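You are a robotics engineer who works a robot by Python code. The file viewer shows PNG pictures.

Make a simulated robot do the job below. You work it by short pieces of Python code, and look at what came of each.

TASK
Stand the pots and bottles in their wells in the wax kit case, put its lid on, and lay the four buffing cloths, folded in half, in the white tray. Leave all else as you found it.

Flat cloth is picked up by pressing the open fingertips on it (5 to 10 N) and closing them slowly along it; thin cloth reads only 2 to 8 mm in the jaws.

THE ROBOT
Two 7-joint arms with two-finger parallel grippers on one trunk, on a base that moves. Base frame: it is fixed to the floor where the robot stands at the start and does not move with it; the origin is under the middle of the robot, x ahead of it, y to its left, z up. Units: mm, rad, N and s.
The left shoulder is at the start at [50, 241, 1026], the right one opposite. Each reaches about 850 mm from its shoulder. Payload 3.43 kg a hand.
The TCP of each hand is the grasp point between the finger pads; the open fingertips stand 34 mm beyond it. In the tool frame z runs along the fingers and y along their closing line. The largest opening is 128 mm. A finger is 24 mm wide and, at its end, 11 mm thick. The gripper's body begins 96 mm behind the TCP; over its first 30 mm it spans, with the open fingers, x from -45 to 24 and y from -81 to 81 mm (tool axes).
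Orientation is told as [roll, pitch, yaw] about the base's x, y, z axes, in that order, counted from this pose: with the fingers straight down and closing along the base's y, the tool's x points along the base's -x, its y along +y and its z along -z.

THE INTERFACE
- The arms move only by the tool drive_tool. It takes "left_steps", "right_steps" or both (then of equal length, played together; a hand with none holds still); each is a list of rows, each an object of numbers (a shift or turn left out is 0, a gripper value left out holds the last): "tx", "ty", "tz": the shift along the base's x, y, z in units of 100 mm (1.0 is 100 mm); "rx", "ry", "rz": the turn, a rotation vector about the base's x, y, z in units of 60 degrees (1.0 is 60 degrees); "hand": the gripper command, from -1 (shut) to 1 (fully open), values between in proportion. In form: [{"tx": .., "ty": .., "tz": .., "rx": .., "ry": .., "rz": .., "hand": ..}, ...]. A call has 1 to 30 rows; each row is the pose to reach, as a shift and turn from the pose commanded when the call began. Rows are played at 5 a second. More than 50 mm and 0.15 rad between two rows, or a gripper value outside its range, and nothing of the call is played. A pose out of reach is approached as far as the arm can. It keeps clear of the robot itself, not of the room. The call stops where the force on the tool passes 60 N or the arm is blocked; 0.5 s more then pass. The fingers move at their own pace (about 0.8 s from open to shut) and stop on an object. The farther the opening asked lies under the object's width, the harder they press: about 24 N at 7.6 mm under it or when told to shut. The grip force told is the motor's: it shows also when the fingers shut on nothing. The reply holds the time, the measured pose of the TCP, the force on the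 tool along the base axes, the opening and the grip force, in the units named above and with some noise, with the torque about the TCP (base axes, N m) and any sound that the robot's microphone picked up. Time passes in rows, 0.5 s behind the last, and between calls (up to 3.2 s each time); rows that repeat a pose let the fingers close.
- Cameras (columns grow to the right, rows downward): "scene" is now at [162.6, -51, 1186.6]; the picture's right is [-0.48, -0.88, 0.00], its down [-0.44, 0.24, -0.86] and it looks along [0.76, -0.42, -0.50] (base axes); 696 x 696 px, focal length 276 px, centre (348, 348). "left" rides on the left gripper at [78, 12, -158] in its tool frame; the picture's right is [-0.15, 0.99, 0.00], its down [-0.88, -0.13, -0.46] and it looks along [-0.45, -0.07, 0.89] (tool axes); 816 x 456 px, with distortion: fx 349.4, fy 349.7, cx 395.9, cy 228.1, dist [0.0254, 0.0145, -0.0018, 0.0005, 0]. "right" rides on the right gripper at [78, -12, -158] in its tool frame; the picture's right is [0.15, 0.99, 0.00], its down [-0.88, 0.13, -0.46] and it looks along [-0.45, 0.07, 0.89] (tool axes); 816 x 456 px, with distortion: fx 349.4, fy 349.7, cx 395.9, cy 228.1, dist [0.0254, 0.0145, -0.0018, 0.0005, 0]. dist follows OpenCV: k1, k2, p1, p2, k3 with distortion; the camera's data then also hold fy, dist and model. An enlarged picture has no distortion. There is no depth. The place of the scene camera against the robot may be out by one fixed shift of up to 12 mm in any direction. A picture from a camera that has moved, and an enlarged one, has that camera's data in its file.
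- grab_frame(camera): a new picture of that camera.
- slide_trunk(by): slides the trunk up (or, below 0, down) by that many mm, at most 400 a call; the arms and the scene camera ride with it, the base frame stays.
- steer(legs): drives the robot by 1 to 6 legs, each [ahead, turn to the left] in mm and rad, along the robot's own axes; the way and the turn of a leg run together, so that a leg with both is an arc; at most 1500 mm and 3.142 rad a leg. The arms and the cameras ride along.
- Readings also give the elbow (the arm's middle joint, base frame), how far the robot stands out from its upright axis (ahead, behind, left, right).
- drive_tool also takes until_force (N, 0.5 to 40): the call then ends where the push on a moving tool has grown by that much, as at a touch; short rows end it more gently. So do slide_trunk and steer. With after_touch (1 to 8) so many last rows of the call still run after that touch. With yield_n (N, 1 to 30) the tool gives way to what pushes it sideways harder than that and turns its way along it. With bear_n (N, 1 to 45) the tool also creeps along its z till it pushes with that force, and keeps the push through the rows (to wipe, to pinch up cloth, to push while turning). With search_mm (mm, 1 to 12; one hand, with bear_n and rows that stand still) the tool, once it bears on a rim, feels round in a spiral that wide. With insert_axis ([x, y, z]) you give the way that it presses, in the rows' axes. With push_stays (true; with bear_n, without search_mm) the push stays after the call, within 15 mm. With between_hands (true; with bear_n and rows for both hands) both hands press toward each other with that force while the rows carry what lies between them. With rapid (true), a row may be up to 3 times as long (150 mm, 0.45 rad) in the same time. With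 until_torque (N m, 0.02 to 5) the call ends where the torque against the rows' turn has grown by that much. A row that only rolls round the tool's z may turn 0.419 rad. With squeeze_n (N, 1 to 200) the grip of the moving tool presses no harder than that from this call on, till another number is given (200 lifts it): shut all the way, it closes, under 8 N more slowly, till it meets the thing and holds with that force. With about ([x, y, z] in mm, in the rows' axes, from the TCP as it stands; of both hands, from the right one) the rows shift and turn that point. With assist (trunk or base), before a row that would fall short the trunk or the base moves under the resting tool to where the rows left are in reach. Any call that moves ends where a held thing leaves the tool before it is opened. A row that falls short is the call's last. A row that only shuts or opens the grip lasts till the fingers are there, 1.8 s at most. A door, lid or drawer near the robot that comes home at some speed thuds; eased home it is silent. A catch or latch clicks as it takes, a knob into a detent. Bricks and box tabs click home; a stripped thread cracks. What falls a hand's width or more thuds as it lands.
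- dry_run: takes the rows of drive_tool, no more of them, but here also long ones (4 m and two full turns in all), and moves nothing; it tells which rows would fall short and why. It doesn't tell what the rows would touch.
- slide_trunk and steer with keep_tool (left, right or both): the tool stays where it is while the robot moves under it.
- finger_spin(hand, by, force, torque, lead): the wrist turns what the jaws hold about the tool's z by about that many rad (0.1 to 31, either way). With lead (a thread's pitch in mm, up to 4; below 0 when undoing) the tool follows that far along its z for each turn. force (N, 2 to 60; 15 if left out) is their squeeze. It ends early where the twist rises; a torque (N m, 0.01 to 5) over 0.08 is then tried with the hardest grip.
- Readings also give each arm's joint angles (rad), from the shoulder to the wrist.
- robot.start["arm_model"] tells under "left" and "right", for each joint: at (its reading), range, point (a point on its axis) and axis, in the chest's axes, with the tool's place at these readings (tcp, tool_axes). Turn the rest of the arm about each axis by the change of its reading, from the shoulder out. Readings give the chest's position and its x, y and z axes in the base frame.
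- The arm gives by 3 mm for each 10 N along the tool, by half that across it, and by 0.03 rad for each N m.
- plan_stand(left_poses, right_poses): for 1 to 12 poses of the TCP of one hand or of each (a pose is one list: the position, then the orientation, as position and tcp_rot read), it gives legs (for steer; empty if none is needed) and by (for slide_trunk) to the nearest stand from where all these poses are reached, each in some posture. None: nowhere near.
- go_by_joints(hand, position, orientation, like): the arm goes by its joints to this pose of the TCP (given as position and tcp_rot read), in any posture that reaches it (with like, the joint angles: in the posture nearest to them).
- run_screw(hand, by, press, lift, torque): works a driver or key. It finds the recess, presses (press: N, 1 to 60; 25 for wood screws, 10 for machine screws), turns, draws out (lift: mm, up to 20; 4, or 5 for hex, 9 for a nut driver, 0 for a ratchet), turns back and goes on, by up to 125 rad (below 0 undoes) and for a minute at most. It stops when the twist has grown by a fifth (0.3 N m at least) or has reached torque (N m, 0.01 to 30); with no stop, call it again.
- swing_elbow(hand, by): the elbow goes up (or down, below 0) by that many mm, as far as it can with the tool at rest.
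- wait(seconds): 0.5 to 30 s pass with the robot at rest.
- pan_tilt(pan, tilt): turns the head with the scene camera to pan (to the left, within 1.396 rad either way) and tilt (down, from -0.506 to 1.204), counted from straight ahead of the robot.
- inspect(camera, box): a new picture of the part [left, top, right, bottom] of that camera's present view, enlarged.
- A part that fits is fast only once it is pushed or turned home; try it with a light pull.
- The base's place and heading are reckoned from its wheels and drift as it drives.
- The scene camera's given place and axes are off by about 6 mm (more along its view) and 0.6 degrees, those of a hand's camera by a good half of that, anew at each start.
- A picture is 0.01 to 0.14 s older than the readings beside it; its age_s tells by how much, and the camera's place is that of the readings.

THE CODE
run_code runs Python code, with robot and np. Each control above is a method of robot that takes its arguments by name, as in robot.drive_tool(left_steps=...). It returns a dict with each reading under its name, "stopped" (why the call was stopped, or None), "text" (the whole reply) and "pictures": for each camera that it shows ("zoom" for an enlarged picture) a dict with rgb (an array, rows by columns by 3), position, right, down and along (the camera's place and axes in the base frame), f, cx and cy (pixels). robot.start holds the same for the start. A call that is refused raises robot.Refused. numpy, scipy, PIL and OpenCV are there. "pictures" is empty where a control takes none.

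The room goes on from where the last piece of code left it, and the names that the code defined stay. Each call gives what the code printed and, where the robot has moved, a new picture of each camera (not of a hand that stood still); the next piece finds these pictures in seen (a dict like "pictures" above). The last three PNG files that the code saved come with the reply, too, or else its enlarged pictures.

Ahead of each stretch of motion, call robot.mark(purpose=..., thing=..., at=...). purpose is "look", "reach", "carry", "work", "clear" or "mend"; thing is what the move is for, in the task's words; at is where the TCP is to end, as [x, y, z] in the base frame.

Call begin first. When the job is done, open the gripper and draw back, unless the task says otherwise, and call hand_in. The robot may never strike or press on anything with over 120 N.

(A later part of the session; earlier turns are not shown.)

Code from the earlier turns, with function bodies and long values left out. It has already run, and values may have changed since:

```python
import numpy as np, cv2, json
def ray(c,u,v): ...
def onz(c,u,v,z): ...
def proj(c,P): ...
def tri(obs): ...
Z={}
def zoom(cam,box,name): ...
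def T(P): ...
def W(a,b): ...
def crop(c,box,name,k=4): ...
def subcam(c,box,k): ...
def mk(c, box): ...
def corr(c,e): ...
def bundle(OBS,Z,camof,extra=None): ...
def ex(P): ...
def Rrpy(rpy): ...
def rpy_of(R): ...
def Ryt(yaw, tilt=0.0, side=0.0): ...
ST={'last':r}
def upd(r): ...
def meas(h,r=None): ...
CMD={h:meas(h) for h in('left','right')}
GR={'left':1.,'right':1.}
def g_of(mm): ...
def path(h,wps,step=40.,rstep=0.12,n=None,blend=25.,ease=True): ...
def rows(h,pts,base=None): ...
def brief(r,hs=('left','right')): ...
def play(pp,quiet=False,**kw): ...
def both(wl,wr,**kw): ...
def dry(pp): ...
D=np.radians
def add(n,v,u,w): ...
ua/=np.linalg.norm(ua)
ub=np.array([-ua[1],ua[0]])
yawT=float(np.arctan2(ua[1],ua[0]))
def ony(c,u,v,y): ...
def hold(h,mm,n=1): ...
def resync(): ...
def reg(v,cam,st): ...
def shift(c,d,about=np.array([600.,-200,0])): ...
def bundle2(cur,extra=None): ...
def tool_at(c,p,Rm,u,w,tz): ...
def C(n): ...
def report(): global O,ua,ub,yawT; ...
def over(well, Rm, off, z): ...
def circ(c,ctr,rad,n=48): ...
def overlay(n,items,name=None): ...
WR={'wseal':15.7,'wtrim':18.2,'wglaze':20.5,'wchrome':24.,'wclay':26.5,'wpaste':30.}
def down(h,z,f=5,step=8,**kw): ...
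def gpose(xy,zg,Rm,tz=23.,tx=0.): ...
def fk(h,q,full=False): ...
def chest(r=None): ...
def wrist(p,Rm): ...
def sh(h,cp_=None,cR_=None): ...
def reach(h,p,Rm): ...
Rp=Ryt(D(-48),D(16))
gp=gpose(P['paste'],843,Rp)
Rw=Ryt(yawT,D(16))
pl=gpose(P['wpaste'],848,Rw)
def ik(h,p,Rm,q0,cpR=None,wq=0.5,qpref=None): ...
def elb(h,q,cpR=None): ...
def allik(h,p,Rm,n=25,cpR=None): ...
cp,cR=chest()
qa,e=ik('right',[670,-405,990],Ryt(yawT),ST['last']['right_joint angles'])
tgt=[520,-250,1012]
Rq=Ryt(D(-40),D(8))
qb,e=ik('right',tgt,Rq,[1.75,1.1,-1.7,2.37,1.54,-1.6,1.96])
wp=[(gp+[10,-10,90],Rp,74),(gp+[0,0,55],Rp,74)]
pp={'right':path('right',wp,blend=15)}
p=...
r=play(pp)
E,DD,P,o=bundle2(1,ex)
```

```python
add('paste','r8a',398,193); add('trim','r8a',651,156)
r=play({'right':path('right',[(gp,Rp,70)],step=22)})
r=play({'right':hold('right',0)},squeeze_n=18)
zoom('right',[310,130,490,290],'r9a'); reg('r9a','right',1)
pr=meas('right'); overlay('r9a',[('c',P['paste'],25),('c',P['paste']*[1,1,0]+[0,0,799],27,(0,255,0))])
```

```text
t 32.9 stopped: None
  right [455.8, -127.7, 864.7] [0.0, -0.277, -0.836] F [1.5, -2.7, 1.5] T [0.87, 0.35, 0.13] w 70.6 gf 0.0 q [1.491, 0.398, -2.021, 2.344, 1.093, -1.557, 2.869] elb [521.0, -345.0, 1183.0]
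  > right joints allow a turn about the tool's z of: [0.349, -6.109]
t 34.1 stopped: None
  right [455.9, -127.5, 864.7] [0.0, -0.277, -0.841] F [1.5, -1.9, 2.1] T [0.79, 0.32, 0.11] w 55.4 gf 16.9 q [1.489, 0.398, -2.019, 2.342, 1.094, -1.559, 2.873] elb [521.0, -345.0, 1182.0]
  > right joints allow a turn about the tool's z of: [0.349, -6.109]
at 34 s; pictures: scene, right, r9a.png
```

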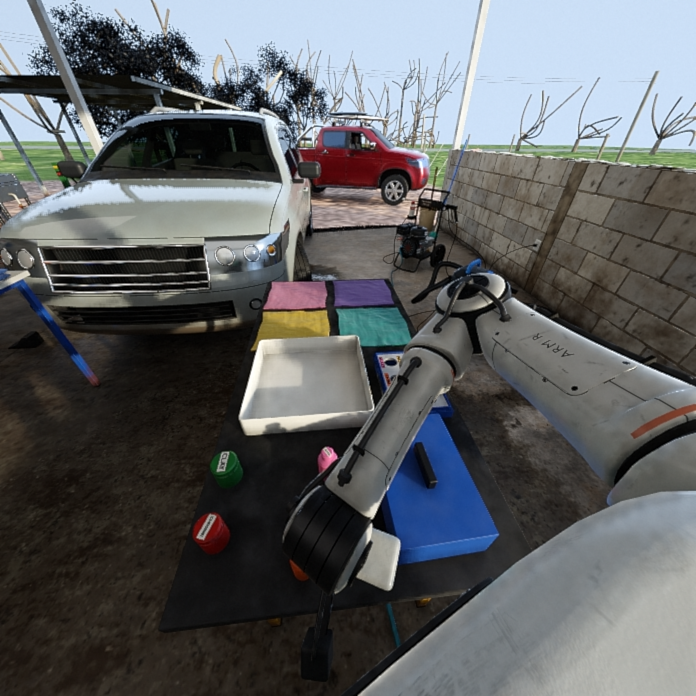

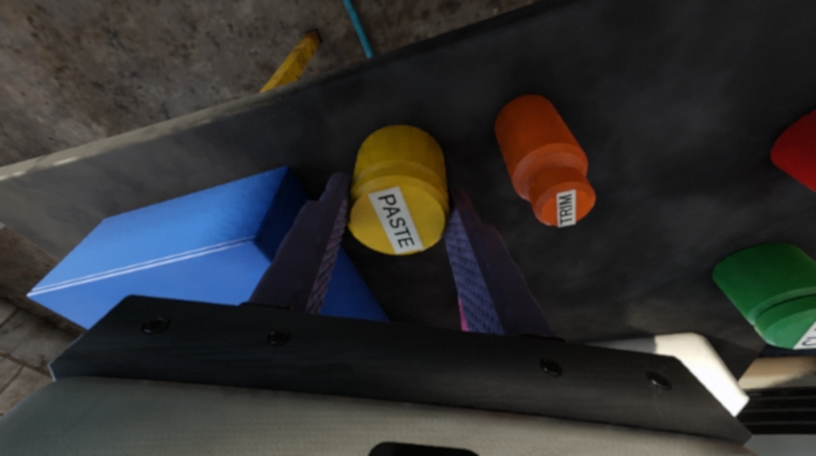

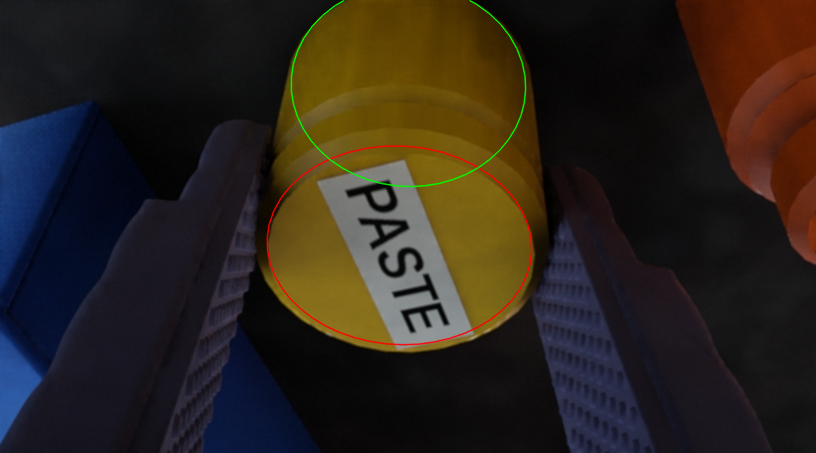

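```python
HELD={}
def set_held(name,top_xy,ztop):
    p,Rm=meas('right'); HELD.update(name=name,bot=Rm.T@(np.array([*top_xy,799.])-p),ax=Rm.T@np.array([0,0,1.]),h=ztop-799)
    print('held bottom in tool',HELD['bot'])
def place_pose(well,Rm,zb): return np.array([well[0],well[1],zb])-Rm@HELD['bot']
t_=onz(C('r9a'),397,253,855.5); print(t_,P['paste']); set_held('paste',(t_[:2]+P['paste'][:2])/2,855.5)
robot.mark(purpose='carry',thing='PASTE pot',at=[float(x) for x in place_pose(P['wpaste'],Rw,804)])
pl=place_pose(P['wpaste'],Rw,838)
r=play({'right':path('right',[(gp+[0,0,92],),([560,-250,980],Ryt(D(-36),D(16))),(pl+[-15,10,75],Rw),(pl+[0,0,25],),(pl,)],blend=15)})
def check(tag,rad,wellname):
    zoom('right',[290,90,510,290],'r'+tag); reg('r'+tag,'right',1)
    pm,Rmm=meas('right'); bb=pm+Rmm@HELD['bot']; print('bottom',bb,'well',P[wellname])
    it=[('c',P[k],WR[k]) for k in WR]+[('c',bb,rad,(0,255,0)),('c',bb+[0,0,HELD['h']],rad*.9 if rad>20 else 11,(0,255,255))]
    overlay('r'+tag,it); zoom('scene',[340,330,460,450],'s'+tag); reg('s'+tag,'scene',1); overlay('s'+tag,it)
check('10',27.3,'wpaste')
```

```text
[ 459.3 -132.2  855.5] [ 460.  -132.5  854.9]
held bottom in tool [12.1 -0.4 64.9]
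t 38.3 stopped: None
  right [790.6, -527.2, 903.4] [-0.003, -0.279, -0.401] F [0.1, -0.4, -1.5] T [0.21, 0.03, 0.01] w 55.4 gf 16.6 q [1.511, 0.888, -1.803, 0.862, 1.613, -1.079, 0.403] elb [440.0, -470.0, 1197.0]
  > right joints allow a turn about the tool's z of: [2.618, -3.316]
bottom [ 796.1 -530.2  837.7] well [ 795.5 -529.5  824.8]
at 38 s; pictures: scene, right, r10.png, s10.png
```

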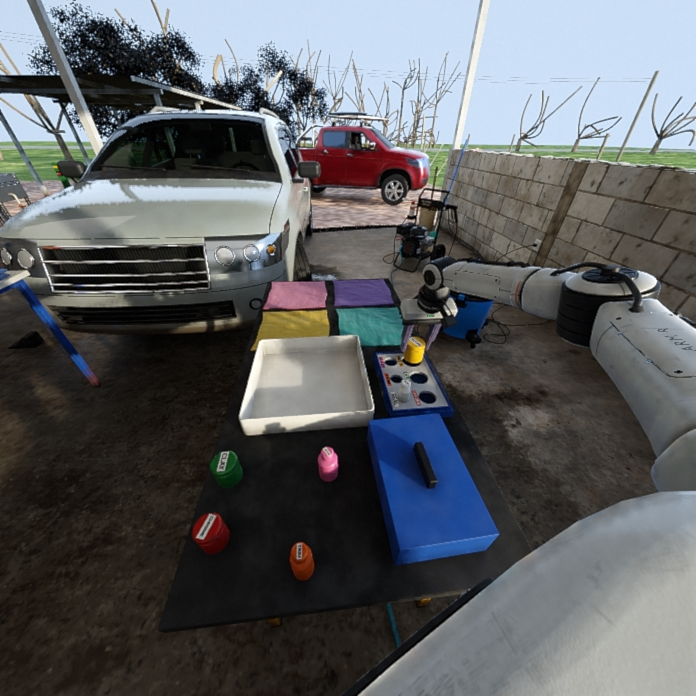

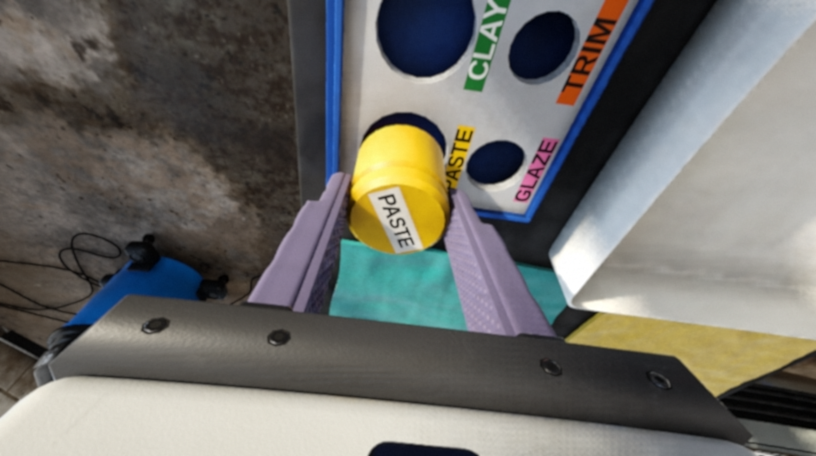

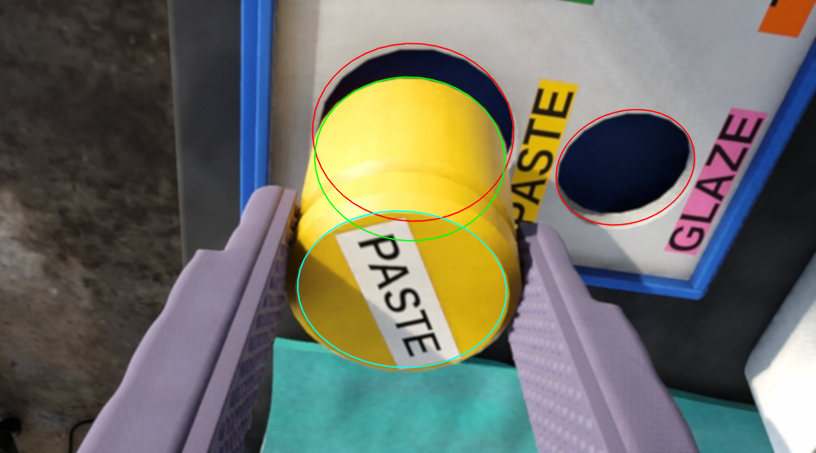

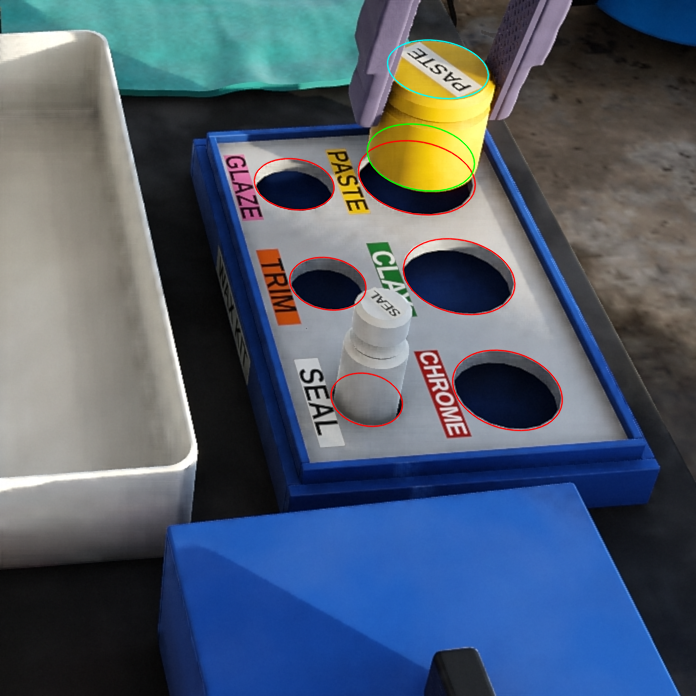

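```python
def ab(da,db): return np.array([*(da*ua+db*ub),0.])
def lower(corr_,zb=799,f=5,step=8):
    p,Rm=CMD['right']; pm,Rmm=meas('right'); zend=p[2]-((pm+Rmm@HELD['bot'])[2]-zb)
    n=int(np.ceil((p[2]-zend)/step))
    pts=[(np.array([p[0],p[1],p[2]+(zend-p[2])*(i+1)/n])+corr_,Rm,GR['right']) for i in range(n)]
    r=play({'right':pts},until_force=f); pm,Rmm=meas('right'); print('bottom',pm+Rmm@HELD['bot']); return r
r=lower(ab(0.2,1.2))
```

```text
t 40.5 stopped: stopped in row 5 (right hand): the force on the tool changed by as much as was asked; the commanded pose now lies on the row's line, as far along as the tool got
  right [790.7, -525.6, 870.8] [-0.002, -0.279, -0.403] F [1.2, 0.0, 2.3] T [0.13, 0.37, -0.14] w 55.4 gf 16.1 q [1.445, 0.853, -1.82, 0.808, 1.641, -1.005, 0.389] elb [446.0, -462.0, 1184.0]
  > right joints allow a turn about the tool's z of: [2.618, -3.316]
  > stopped in row 5 (right hand): the force on the tool changed by as much as was asked; the commanded pose now lies on the row's line, as far along as the tool got
bottom [ 796.2 -528.5  805.1]
at 41 s; pictures: scene, right
```

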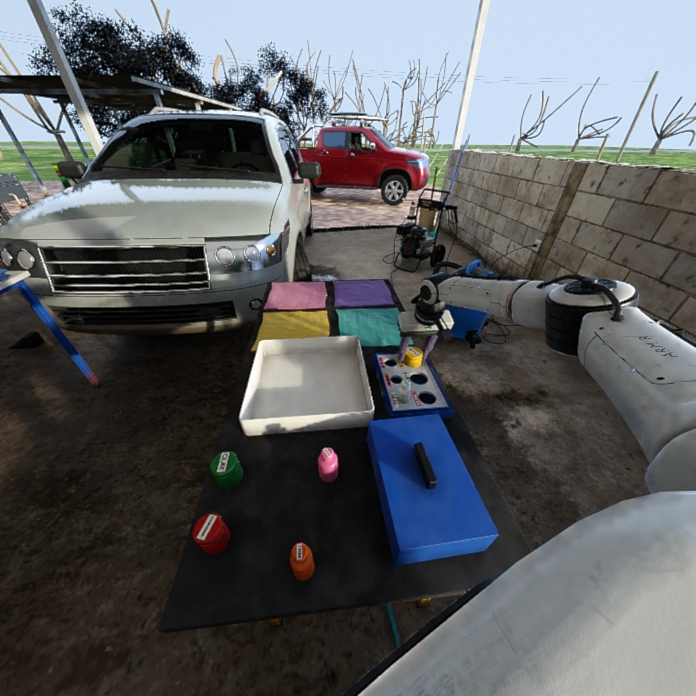

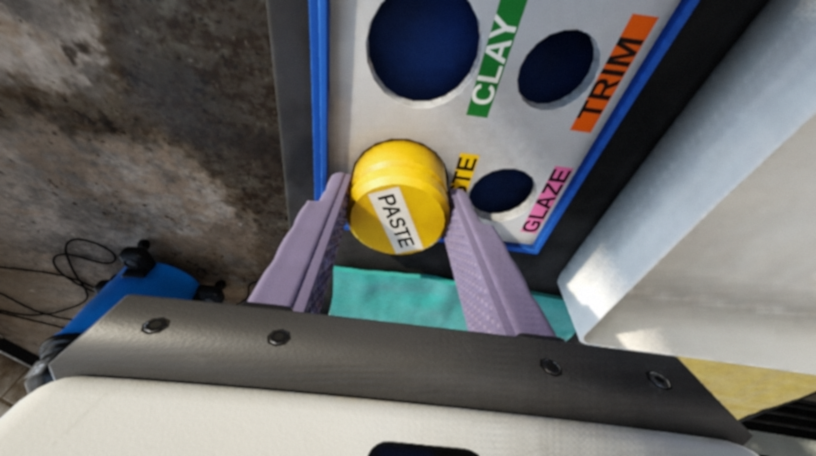

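```python
Z['R11']=seen['right']; reg('R11','right',1); add('wclay','R11',423,49); add('wtrim','R11',559,69); add('wglaze','R11',502,195)
def release_and_go(open_mm,name,thing,Rg,zg,next_open,via=(),zhi=955,dz=52):
    g=gpose(P[name],zg,Rg); p=CMD['right'][0]
    wp=[([p[0],p[1],p[2]+45],None,open_mm),([p[0]-10,p[1]+10,zhi],None,open_mm)]+list(via)+[(g+[0,-15,max(zhi-g[2],dz+20)],Rg,next_open),(g+[0,0,dz+10],Rg),(g+[0,0,dz],Rg)]
    G_=GR['right']; GR['right']=g_of(open_mm); pp={'right':path('right',wp,blend=14)}; GR['right']=G_
    d=robot.dry_run(right_steps=rows('right',pp['right'][:29]+[(g,Rg,0.)]))['text']; print(d,len(pp['right']))
    if not d.startswith('every'): return None
    robot.mark(purpose='clear',thing=HELD['thing'],at=[float(p[0]),float(p[1]),float(zhi)])
    play({'right':hold('right',open_mm)},quiet=True)
    robot.mark(purpose='reach',thing=thing,at=[float(x) for x in g])
    play(pp); return g
HELD['thing']='PASTE pot'
Rg=Ryt(D(-5)); g=release_and_go(70,'clay','CLAY pot',Rg,843,70)
zoom('right',[290,60,510,260],'r12'); reg('r12','right',1)
overlay('r12',[('c',P['clay'],22),('c',P['clay']*[1,1,0]+[0,0,799],24,(255,255,0))])
```

```text
every row is in reach 19
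t 45.4 stopped: None
  right [699.3, 20.7, 917.8] [-0.003, 0.0, -0.087] F [0.8, -3.1, 1.2] T [0.9, 0.17, 0.05] w 70.6 gf 0.0 q [1.557, 0.021, -1.758, 1.094, 1.642, -1.401, 1.157] elb [540.0, -228.0, 1204.0]
  > right joints allow a turn about the tool's z of: [1.92, -4.014]
at 45 s; pictures: scene, right, r12.png
```

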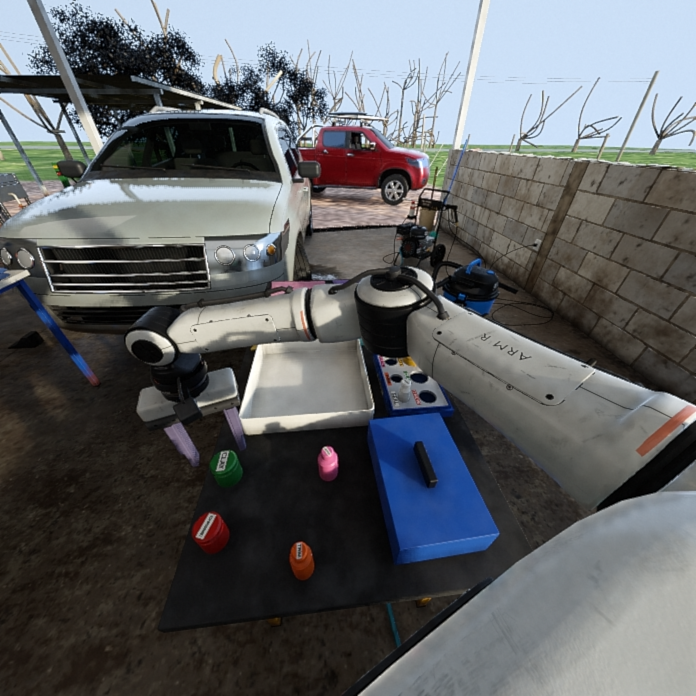

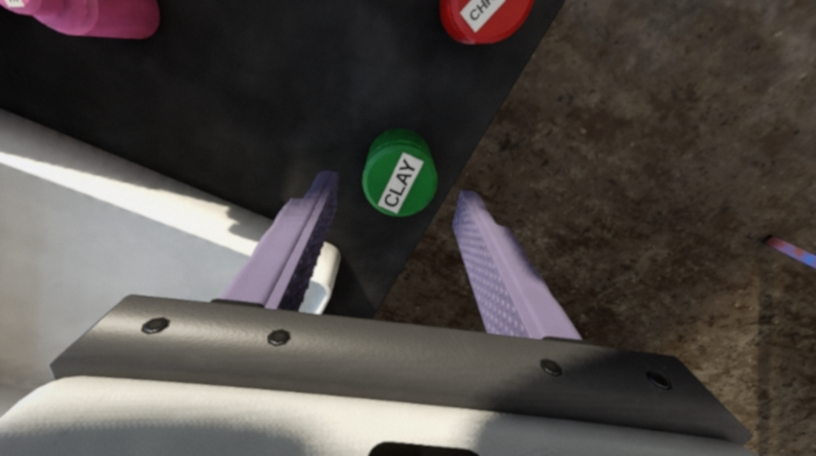

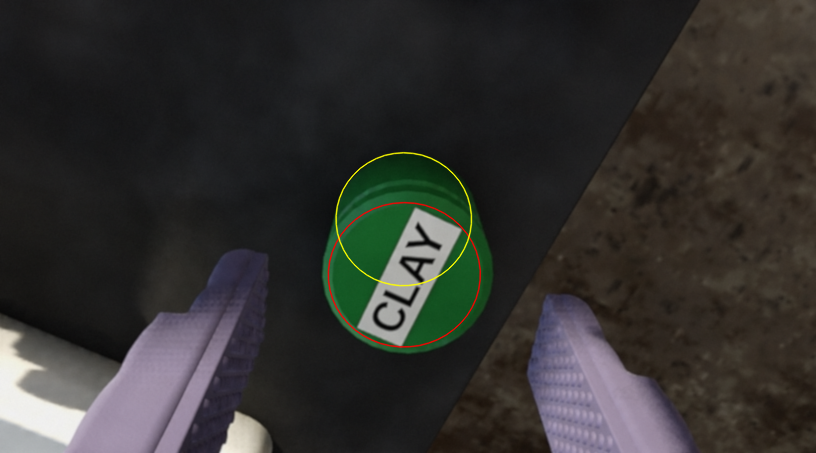

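```python
add('clay','r12',408.5,277)
t_=onz(C('r12'),408.5,277,857); print(t_,P['clay'])
g=gpose(t_,843,Rg)
r=play({'right':path('right',[(g,Rg,64)],step=22)},quiet=True)
r=play({'right':hold('right',0)},squeeze_n=18)
zoom('right',[310,120,490,290],'r13'); reg('r13','right',1)
overlay('r13',[('c',t_,22),('c',t_*[1,1,0]+[0,0,799],24,(255,255,0))])
```

```text
[698.9  21.7 857. ] [699.   20.4 857.3]
t 48.0 stopped: None
  right [698.9, 21.7, 866.1] [-0.003, 0.002, -0.087] F [0.9, -2.9, 2.3] T [0.65, 0.35, 0.1] w 48.3 gf 16.8 q [1.459, -0.005, -1.784, 1.035, 1.581, -1.335, 1.138] elb [537.0, -220.0, 1172.9]
  > right joints allow a turn about the tool's z of: [1.745, -4.014]
at 48 s; pictures: scene, right, r13.png
```

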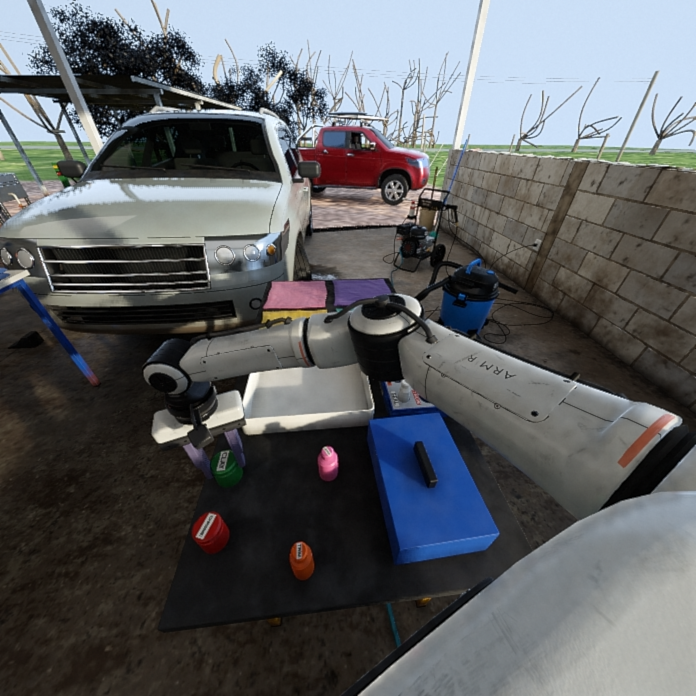

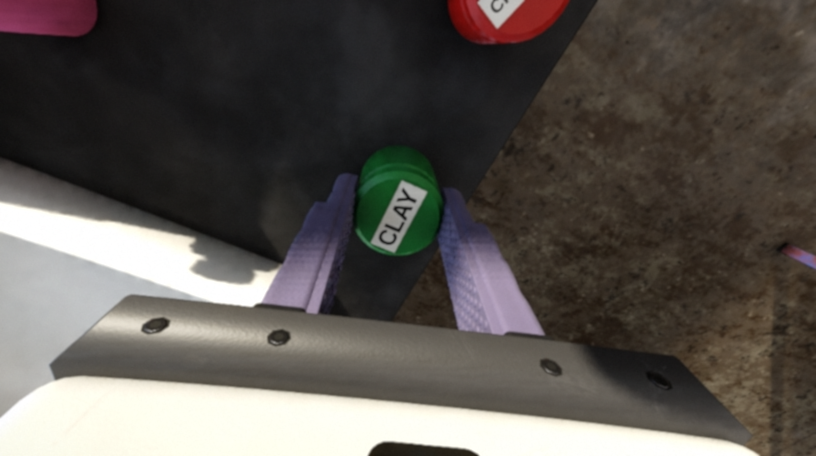

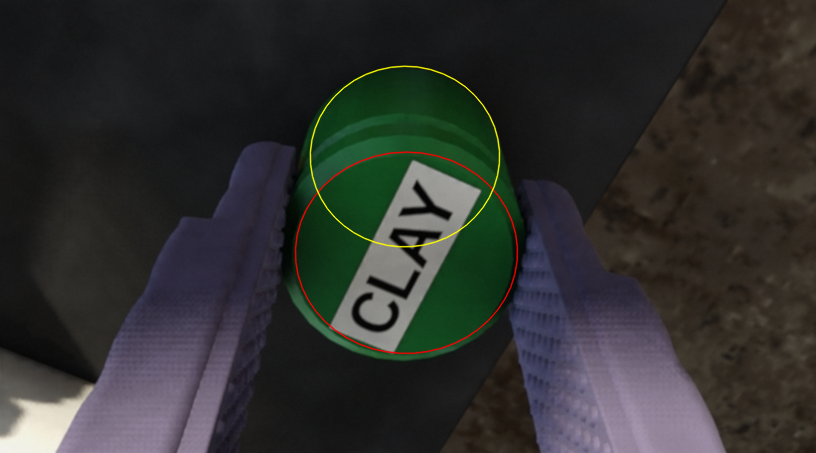

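```python
set_held('clay',onz(C('r13'),404.5,255,857)[:2],857); HELD['thing']='CLAY pot'
E,DD,P,o=bundle2(1,ex)
for k in WR: print(k,P[k],T(P[k]))
def carry(wellname,Rw,via,zb_hi=905):
    pl=place_pose(P[wellname],Rw,838); p,Rm=CMD['right']
    up=zb_hi-799
    wp=[(p+[0,0,50],),(p+[0,-25,up],)]+list(via)+[(pl+[0,18,zb_hi-838],Rw),(pl+[0,0,30],),(pl,)]
    pp={'right':path('right',wp,blend=14)}
    d=robot.dry_run(right_steps=rows('right',pp['right'][:29]+[(pl-[0,0,36],Rw,-1.)]))['text']; print(d,len(pp['right']))
    if not d.startswith('every'): return None
    robot.mark(purpose='carry',thing=HELD['thing'],at=[float(x) for x in pl-[0,0,33]])
    return play(pp)
r=carry('wclay',Ryt(yawT),[])
check('14',24,'wclay')
```

```text
held bottom in tool [ 0.4 -0.1 67.1]
wseal [ 683.9 -410.9  825.4] [375.2 142.9]
wtrim [ 751.9 -439.8  825.7] [449.1 142.6]
wglaze [ 820.7 -469.1  825.3] [523.9 142.3]
wchrome [ 658.9 -470.2  825.5] [375.1  78.5]
wclay [ 727.1 -499.5  825.1] [449.3  78. ]
wpaste [ 795.5 -529.   825. ] [523.8  77.2]
every row is in reach 19
t 52.3 stopped: None
  right [727.7, -499.8, 904.9] [0.0, 0.003, -0.394] F [1.0, -2.1, 1.4] T [0.56, 0.07, -0.07] w 48.1 gf 16.5 q [1.524, 0.913, -1.768, 0.901, 1.696, -1.374, 0.374] elb [435.0, -475.0, 1198.0]
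  > right joints allow a turn about the tool's z of: [2.618, -3.316]
bottom [ 727.1 -499.7  837.8] well [ 727.1 -499.5  825.1]
at 52 s; pictures: scene, right, r14.png, s14.png
```

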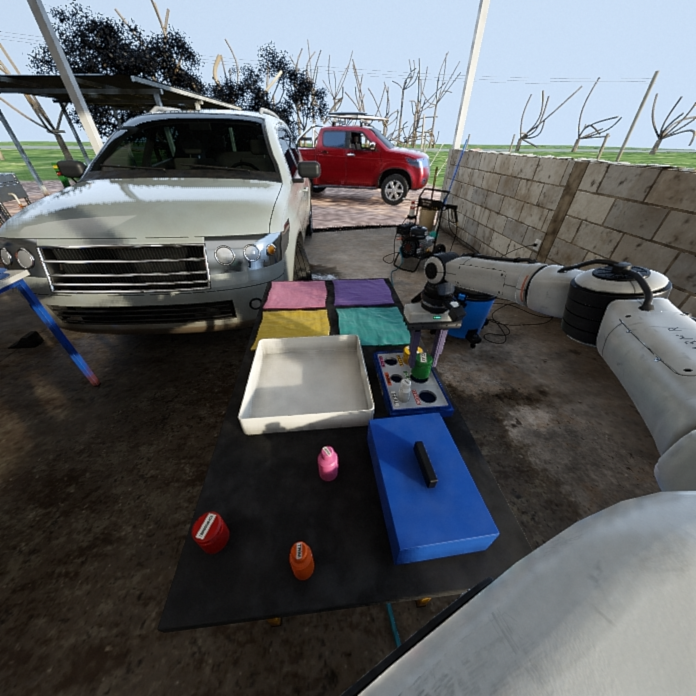

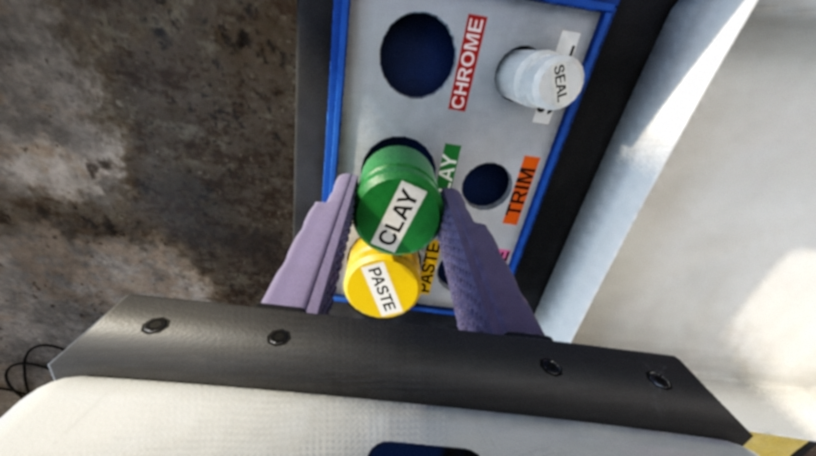

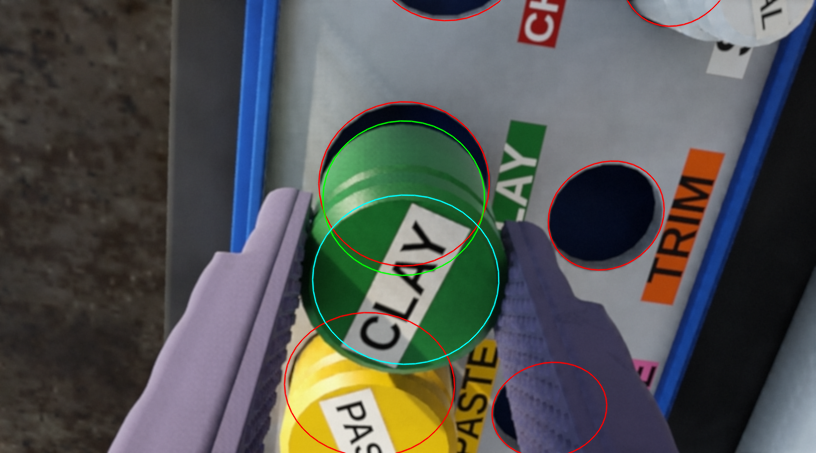

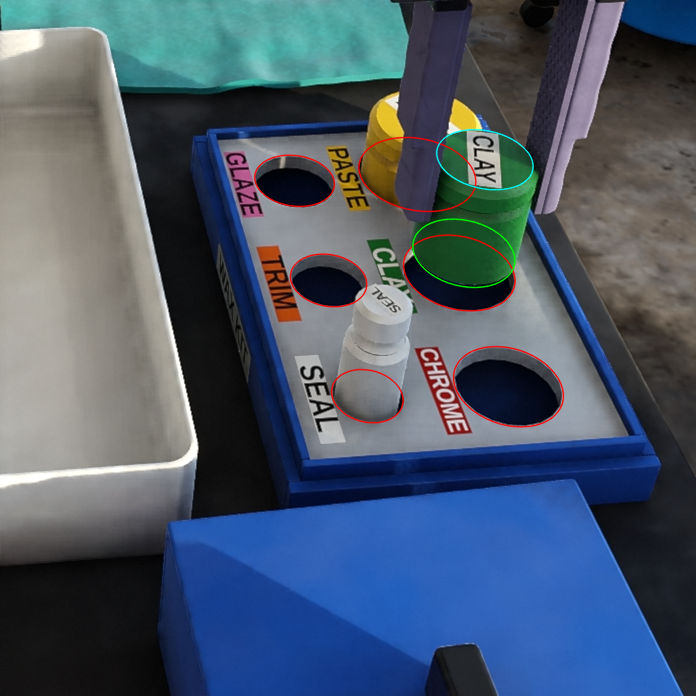

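```python
def seated():
    pm,Rmm=meas('right'); return (pm+Rmm@HELD['bot'])[2]<809
r=lower(ab(-0.3,0.0))
if seated():
    Rg=Ryt(D(-5)); g=release_and_go(62,'chrome','CHROME pot',Rg,843,64)
    zoom('right',[290,60,510,260],'r15'); reg('r15','right',1)
    overlay('r15',[('c',P['chrome'],19.5),('c',P['chrome']*[1,1,0]+[0,0,799],21.5,(255,255,0))])
```

```text
t 54.6 stopped: stopped in row 5 (right hand): the force on the tool changed by as much as was asked; the commanded pose now lies on the row's line, as far along as the tool got
  right [727.8, -499.7, 872.1] [0.0, 0.003, -0.394] F [0.6, -2.1, 2.5] T [0.58, 0.0, -0.05] w 48.1 gf 16.3 q [1.447, 0.887, -1.751, 0.857, 1.696, -1.314, 0.356] elb [439.0, -469.0, 1182.0]
  > right joints allow a turn about the tool's z of: [2.618, -3.316]
  > stopped in row 5 (right hand): the force on the tool changed by as much as was asked; the commanded pose now lies on the row's line, as far along as the tool got
bottom [ 727.2 -499.6  805. ]
every row is in reach 19
t 59.7 stopped: None
  right [591.9, 63.6, 917.5] [0.0, -0.003, -0.089] F [1.2, -2.1, 0.4] T [0.6, 0.28, 0.17] w 62.1 gf 0.1 q [1.553, 0.021, -1.74, 1.482, 1.566, -1.4, 1.553] elb [540.0, -228.0, 1204.0]
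  > right joints allow a turn about the tool's z of: [1.396, -4.538]
at 60 s; pictures: scene, right, r15.png
```

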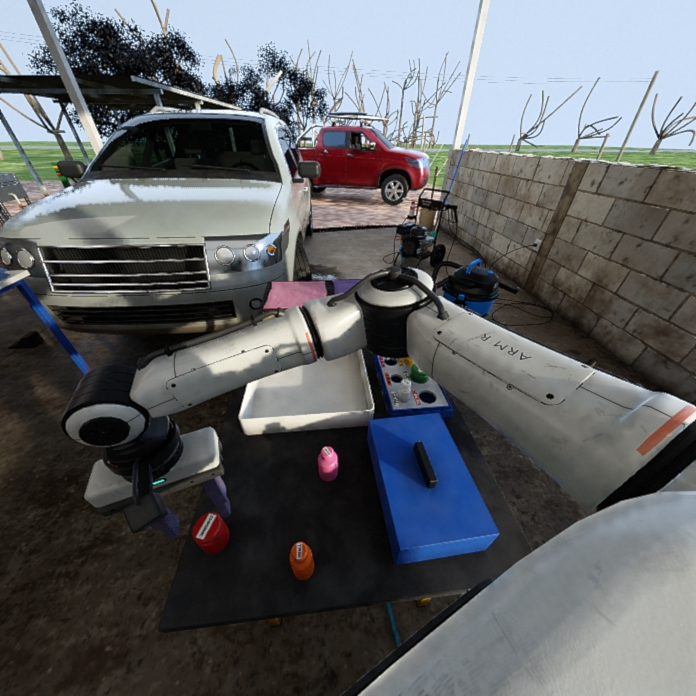

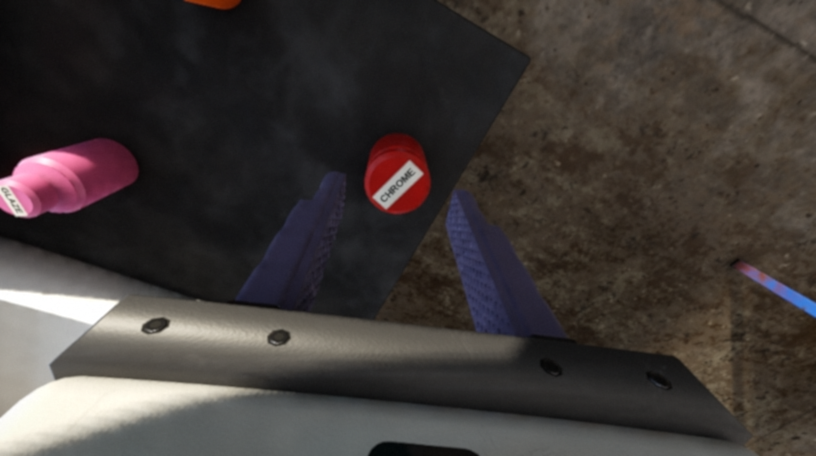

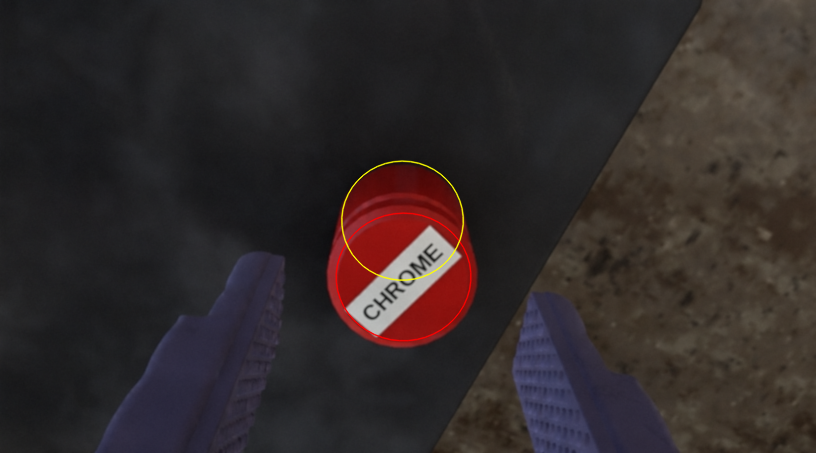

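```python
t_=onz(C('r15'),403,279.5,857); print(t_,P['chrome'])
g=gpose(t_,843,Rg)
r=play({'right':path('right',[(g,Rg,58)],step=22)},quiet=True)
r=play({'right':hold('right',0)},squeeze_n=18)
if 39<r['right_gripper_width']<47:
    set_held('chrome',t_[:2],857); HELD['thing']='CHROME pot'; HELD['bot'][1]=0
    r=carry('wchrome',Ryt(yawT),[],zb_hi=912)
    check('16',21.5,'wchrome')
```

```text
[592.5  63.2 857. ] [592.3  63.2 856.9]
t 62.5 stopped: None
  right [591.7, 63.5, 865.2] [0.0, -0.002, -0.089] F [1.0, -1.4, 1.3] T [0.53, 0.08, 0.03] w 43.2 gf 17.1 q [1.459, 0.003, -1.798, 1.435, 1.485, -1.332, 1.543] elb [537.0, -223.0, 1174.0]
  > right joints allow a turn about the tool's z of: [1.396, -4.538]
held bottom in tool [-0.7 -0.3 66.2]
every row is in reach 20
t 67.0 stopped: None
  right [657.9, -469.9, 903.0] [0.002, -0.002, -0.4] F [1.3, -1.8, -0.1] T [0.57, 0.18, 0.03] w 43.0 gf 16.5 q [1.555, 1.171, -1.785, 1.41, 1.602, -1.342, 0.637] elb [368.0, -519.0, 1206.0]
  > right joints allow a turn about the tool's z of: [2.269, -3.491]
bottom [ 658.7 -470.1  836.8] well [ 658.9 -470.2  825.5]
at 67 s; pictures: scene, right, r16.png, s16.png
```

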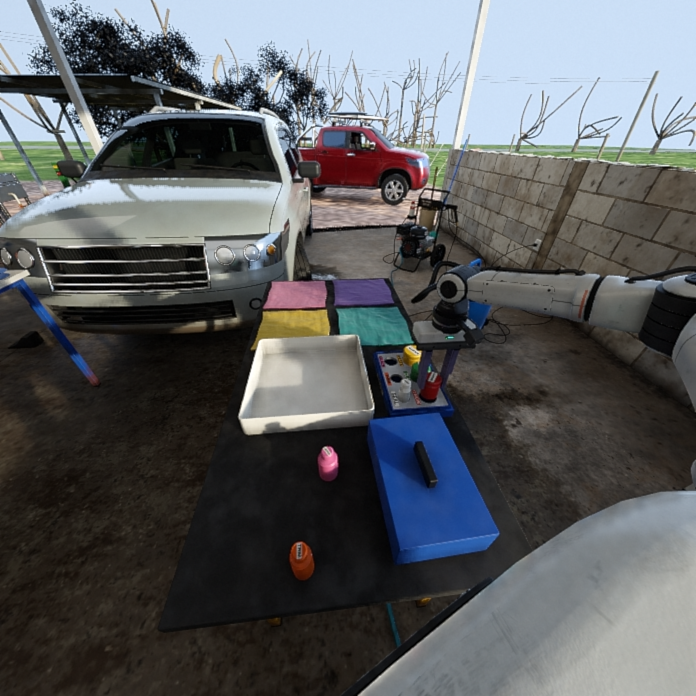

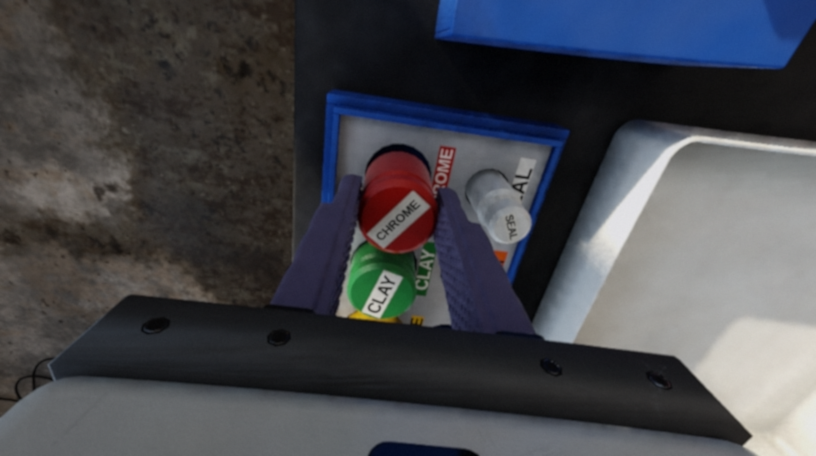

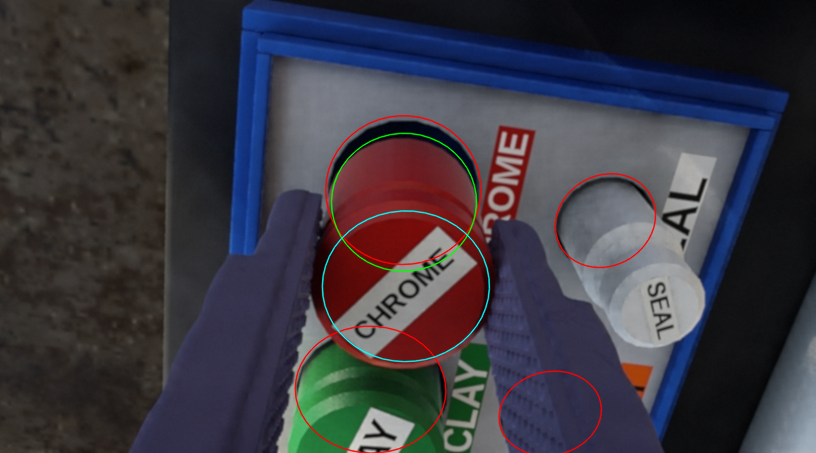

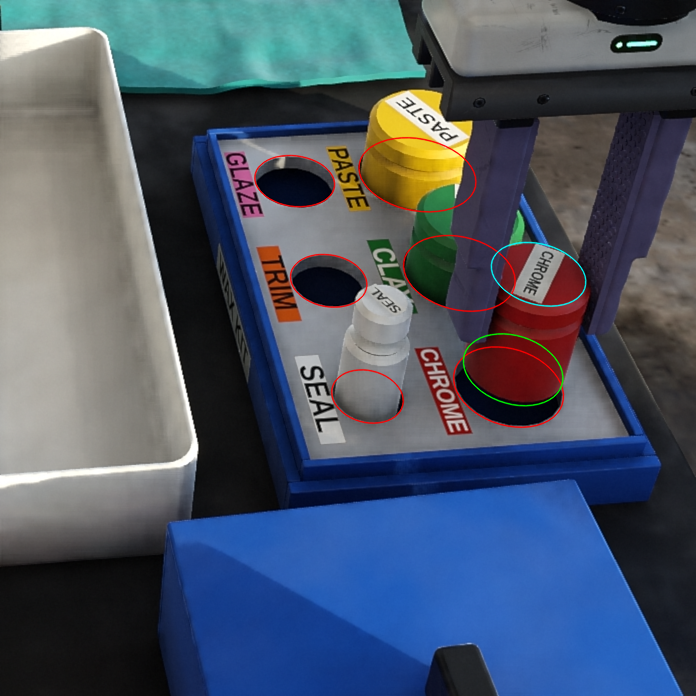

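```python
r=lower(ab(0.3,0.0))
if seated():
    Rg=Ryt(yawT,D(16)); g=release_and_go(54,'glaze','GLAZE bottle',Rg,848,58,zhi=965,dz=62)
    zoom('right',[290,60,510,260],'r17'); reg('r17','right',1)
    overlay('r17',[('c',P['glaze'],11),('c',P['glaze']*[1,1,0]+[0,0,799],18,(255,255,0))])
```

```text
t 69.1 stopped: stopped in row 5 (right hand): the force on the tool changed by as much as was asked; the commanded pose now lies on the row's line, as far along as the tool got
  right [658.2, -469.6, 871.1] [0.002, -0.002, -0.4] F [0.0, -1.1, 2.0] T [0.41, 0.0, 0.13] w 43.0 gf 16.3 q [1.482, 1.147, -1.787, 1.377, 1.592, -1.271, 0.63] elb [374.0, -516.0, 1195.0]
  > right joints allow a turn about the tool's z of: [2.269, -3.491]
  > stopped in row 5 (right hand): the force on the tool changed by as much as was asked; the commanded pose now lies on the row's line, as far along as the tool got
bottom [ 659.  -469.8  804.9]
every row is in reach 13
t 72.7 stopped: None
  right [603.8, -160.0, 932.6] [-0.005, -0.279, -0.396] F [1.5, -1.7, 0.5] T [0.41, 0.39, 0.06] w 57.0 gf 0.0 q [1.574, 0.689, -1.761, 2.105, 1.208, -1.487, 1.855] elb [481.0, -424.0, 1210.0]
  > right joints allow a turn about the tool's z of: [1.222, -4.887]
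at 73 s; pictures: scene, right, r17.png
```

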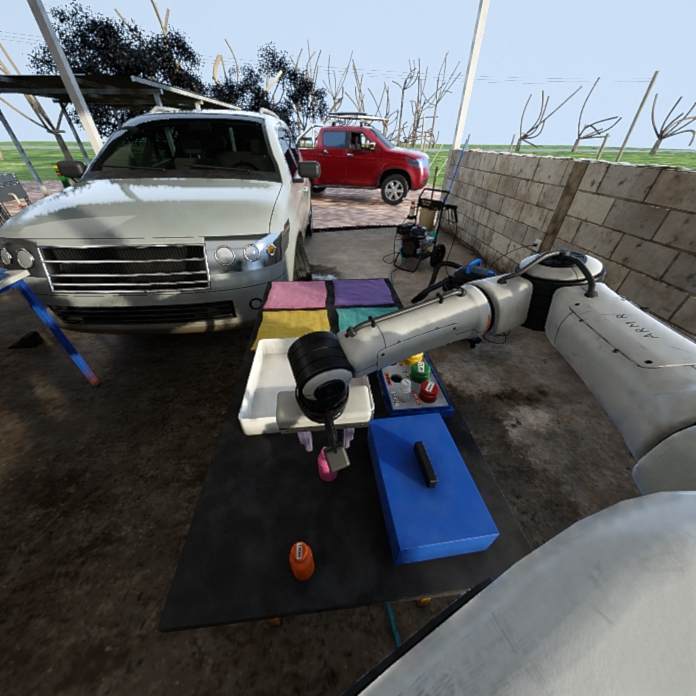

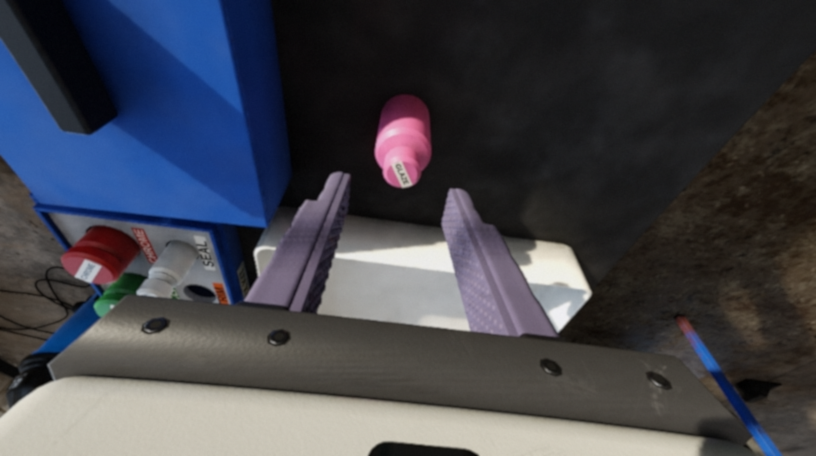

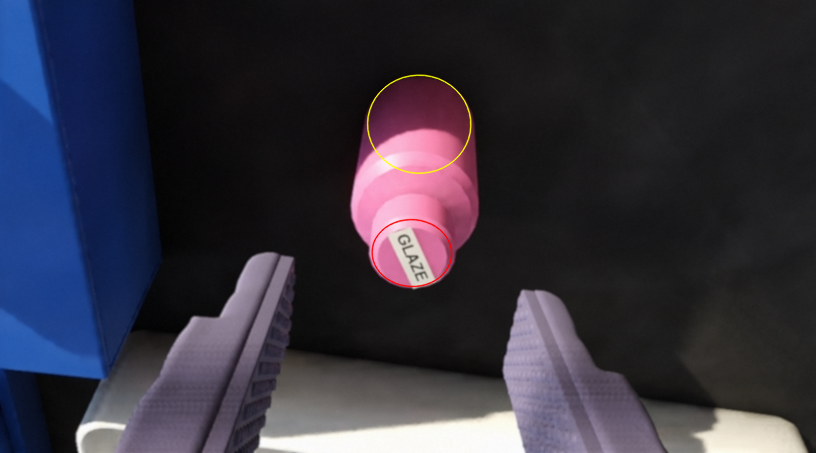

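```python
t_=onz(C('r17'),412,258,879); print(t_,P['glaze'])
t_[:2]=(t_[:2]+P['glaze'][:2])/2
g=gpose(t_,848,Rg)
r=play({'right':path('right',[(g,Rg,52)],step=24)},quiet=True)
r=play({'right':hold('right',0)},squeeze_n=15)
if 32<r['right_gripper_width']<40:
    set_held('glaze',t_[:2],879); HELD['thing']='GLAZE bottle'; HELD['bot'][1]=0
    r=carry('wglaze',Ryt(yawT,D(16)),[],zb_hi=900)
    check('18',18,'wglaze')
```

```text
[ 610.1 -162.   879. ] [ 609.4 -162.1  877.9]
t 75.5 stopped: None
  right [604.0, -160.1, 870.1] [-0.005, -0.277, -0.396] F [1.2, -3.4, 1.3] T [0.94, 0.27, 0.26] w 36.6 gf 13.8 q [1.471, 0.66, -1.854, 2.046, 1.066, -1.389, 1.887] elb [484.0, -416.0, 1180.0]
  > right joints allow a turn about the tool's z of: [1.222, -5.061]
held bottom in tool [13.6  0.8 70. ]
every row is in reach 15
t 78.9 stopped: None
  right [815.0, -467.4, 909.2] [-0.003, -0.279, -0.398] F [1.2, -2.5, 1.7] T [0.68, 0.39, 0.18] w 36.6 gf 13.8 q [1.48, 0.796, -1.698, 0.89, 1.497, -1.14, 0.534] elb [460.0, -449.0, 1191.0]
  > right joints allow a turn about the tool's z of: [2.443, -3.491]
bottom [ 820.6 -470.   838.1] well [ 820.7 -469.1  825.3]
at 79 s; pictures: scene, right, r18.png, s18.png
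```

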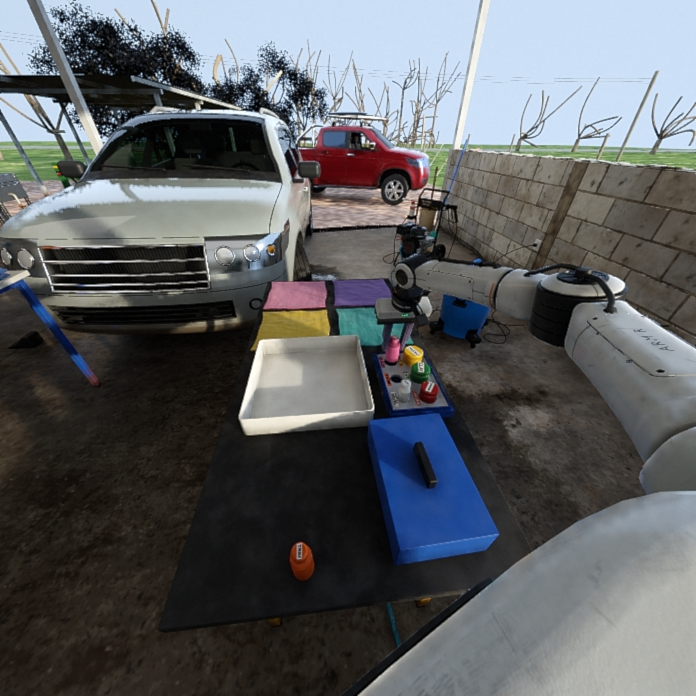

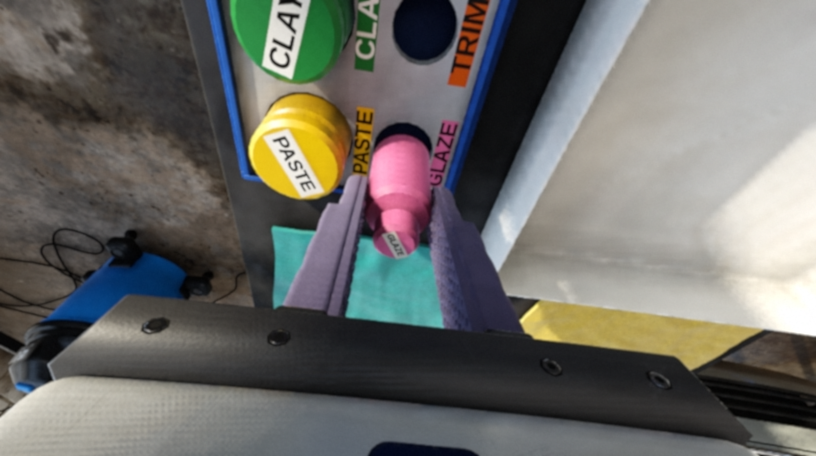

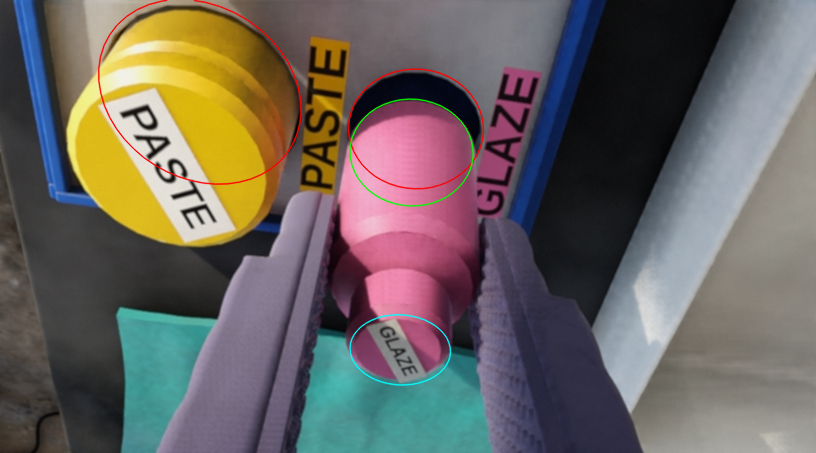

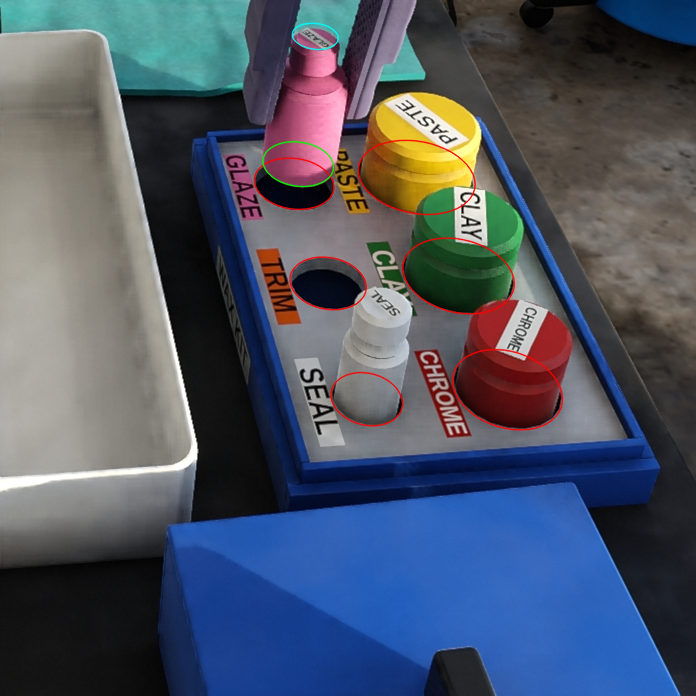

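```python
r=lower(ab(0.2,0.9))
if seated():
    Rg=Ryt(D(-5)); g=release_and_go(43,'trim','TRIM bottle',Rg,848,54,zhi=970,dz=62)
    zoom('right',[290,60,510,260],'r19'); reg('r19','right',1)
    overlay('r19',[('c',P['trim'],11),('c',P['trim']*[1,1,0]+[0,0,799],16,(255,255,0))])
```

```text
t 81.1 stopped: stopped in row 5 (right hand): the force on the tool changed by as much as was asked; the commanded pose now lies on the row's line, as far along as the tool got
  right [815.9, -465.8, 876.0] [-0.002, -0.279, -0.396] F [0.5, -1.3, 0.8] T [0.56, 0.13, 0.05] w 36.6 gf 13.2 q [1.41, 0.763, -1.681, 0.836, 1.491, -1.084, 0.522] elb [464.0, -441.0, 1174.0]
  > right joints allow a turn about the tool's z of: [2.443, -3.491]
  > stopped in row 5 (right hand): the force on the tool changed by as much as was asked; the commanded pose now lies on the row's line, as far along as the tool got
bottom [ 821.6 -468.3  804.9]
every row is in reach 18
t 86.2 stopped: None
  right [481.4, -58.1, 932.9] [0.0, 0.0, -0.085] F [1.3, -2.5, 2.2] T [0.56, 0.23, 0.22] w 52.4 gf 0.0 q [1.553, 0.436, -1.717, 2.192, 1.468, -1.454, 1.848] elb [519.0, -354.0, 1206.0]
  > right joints allow a turn about the tool's z of: [1.222, -4.712]
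at 86 s; pictures: scene, right, r19.png
```

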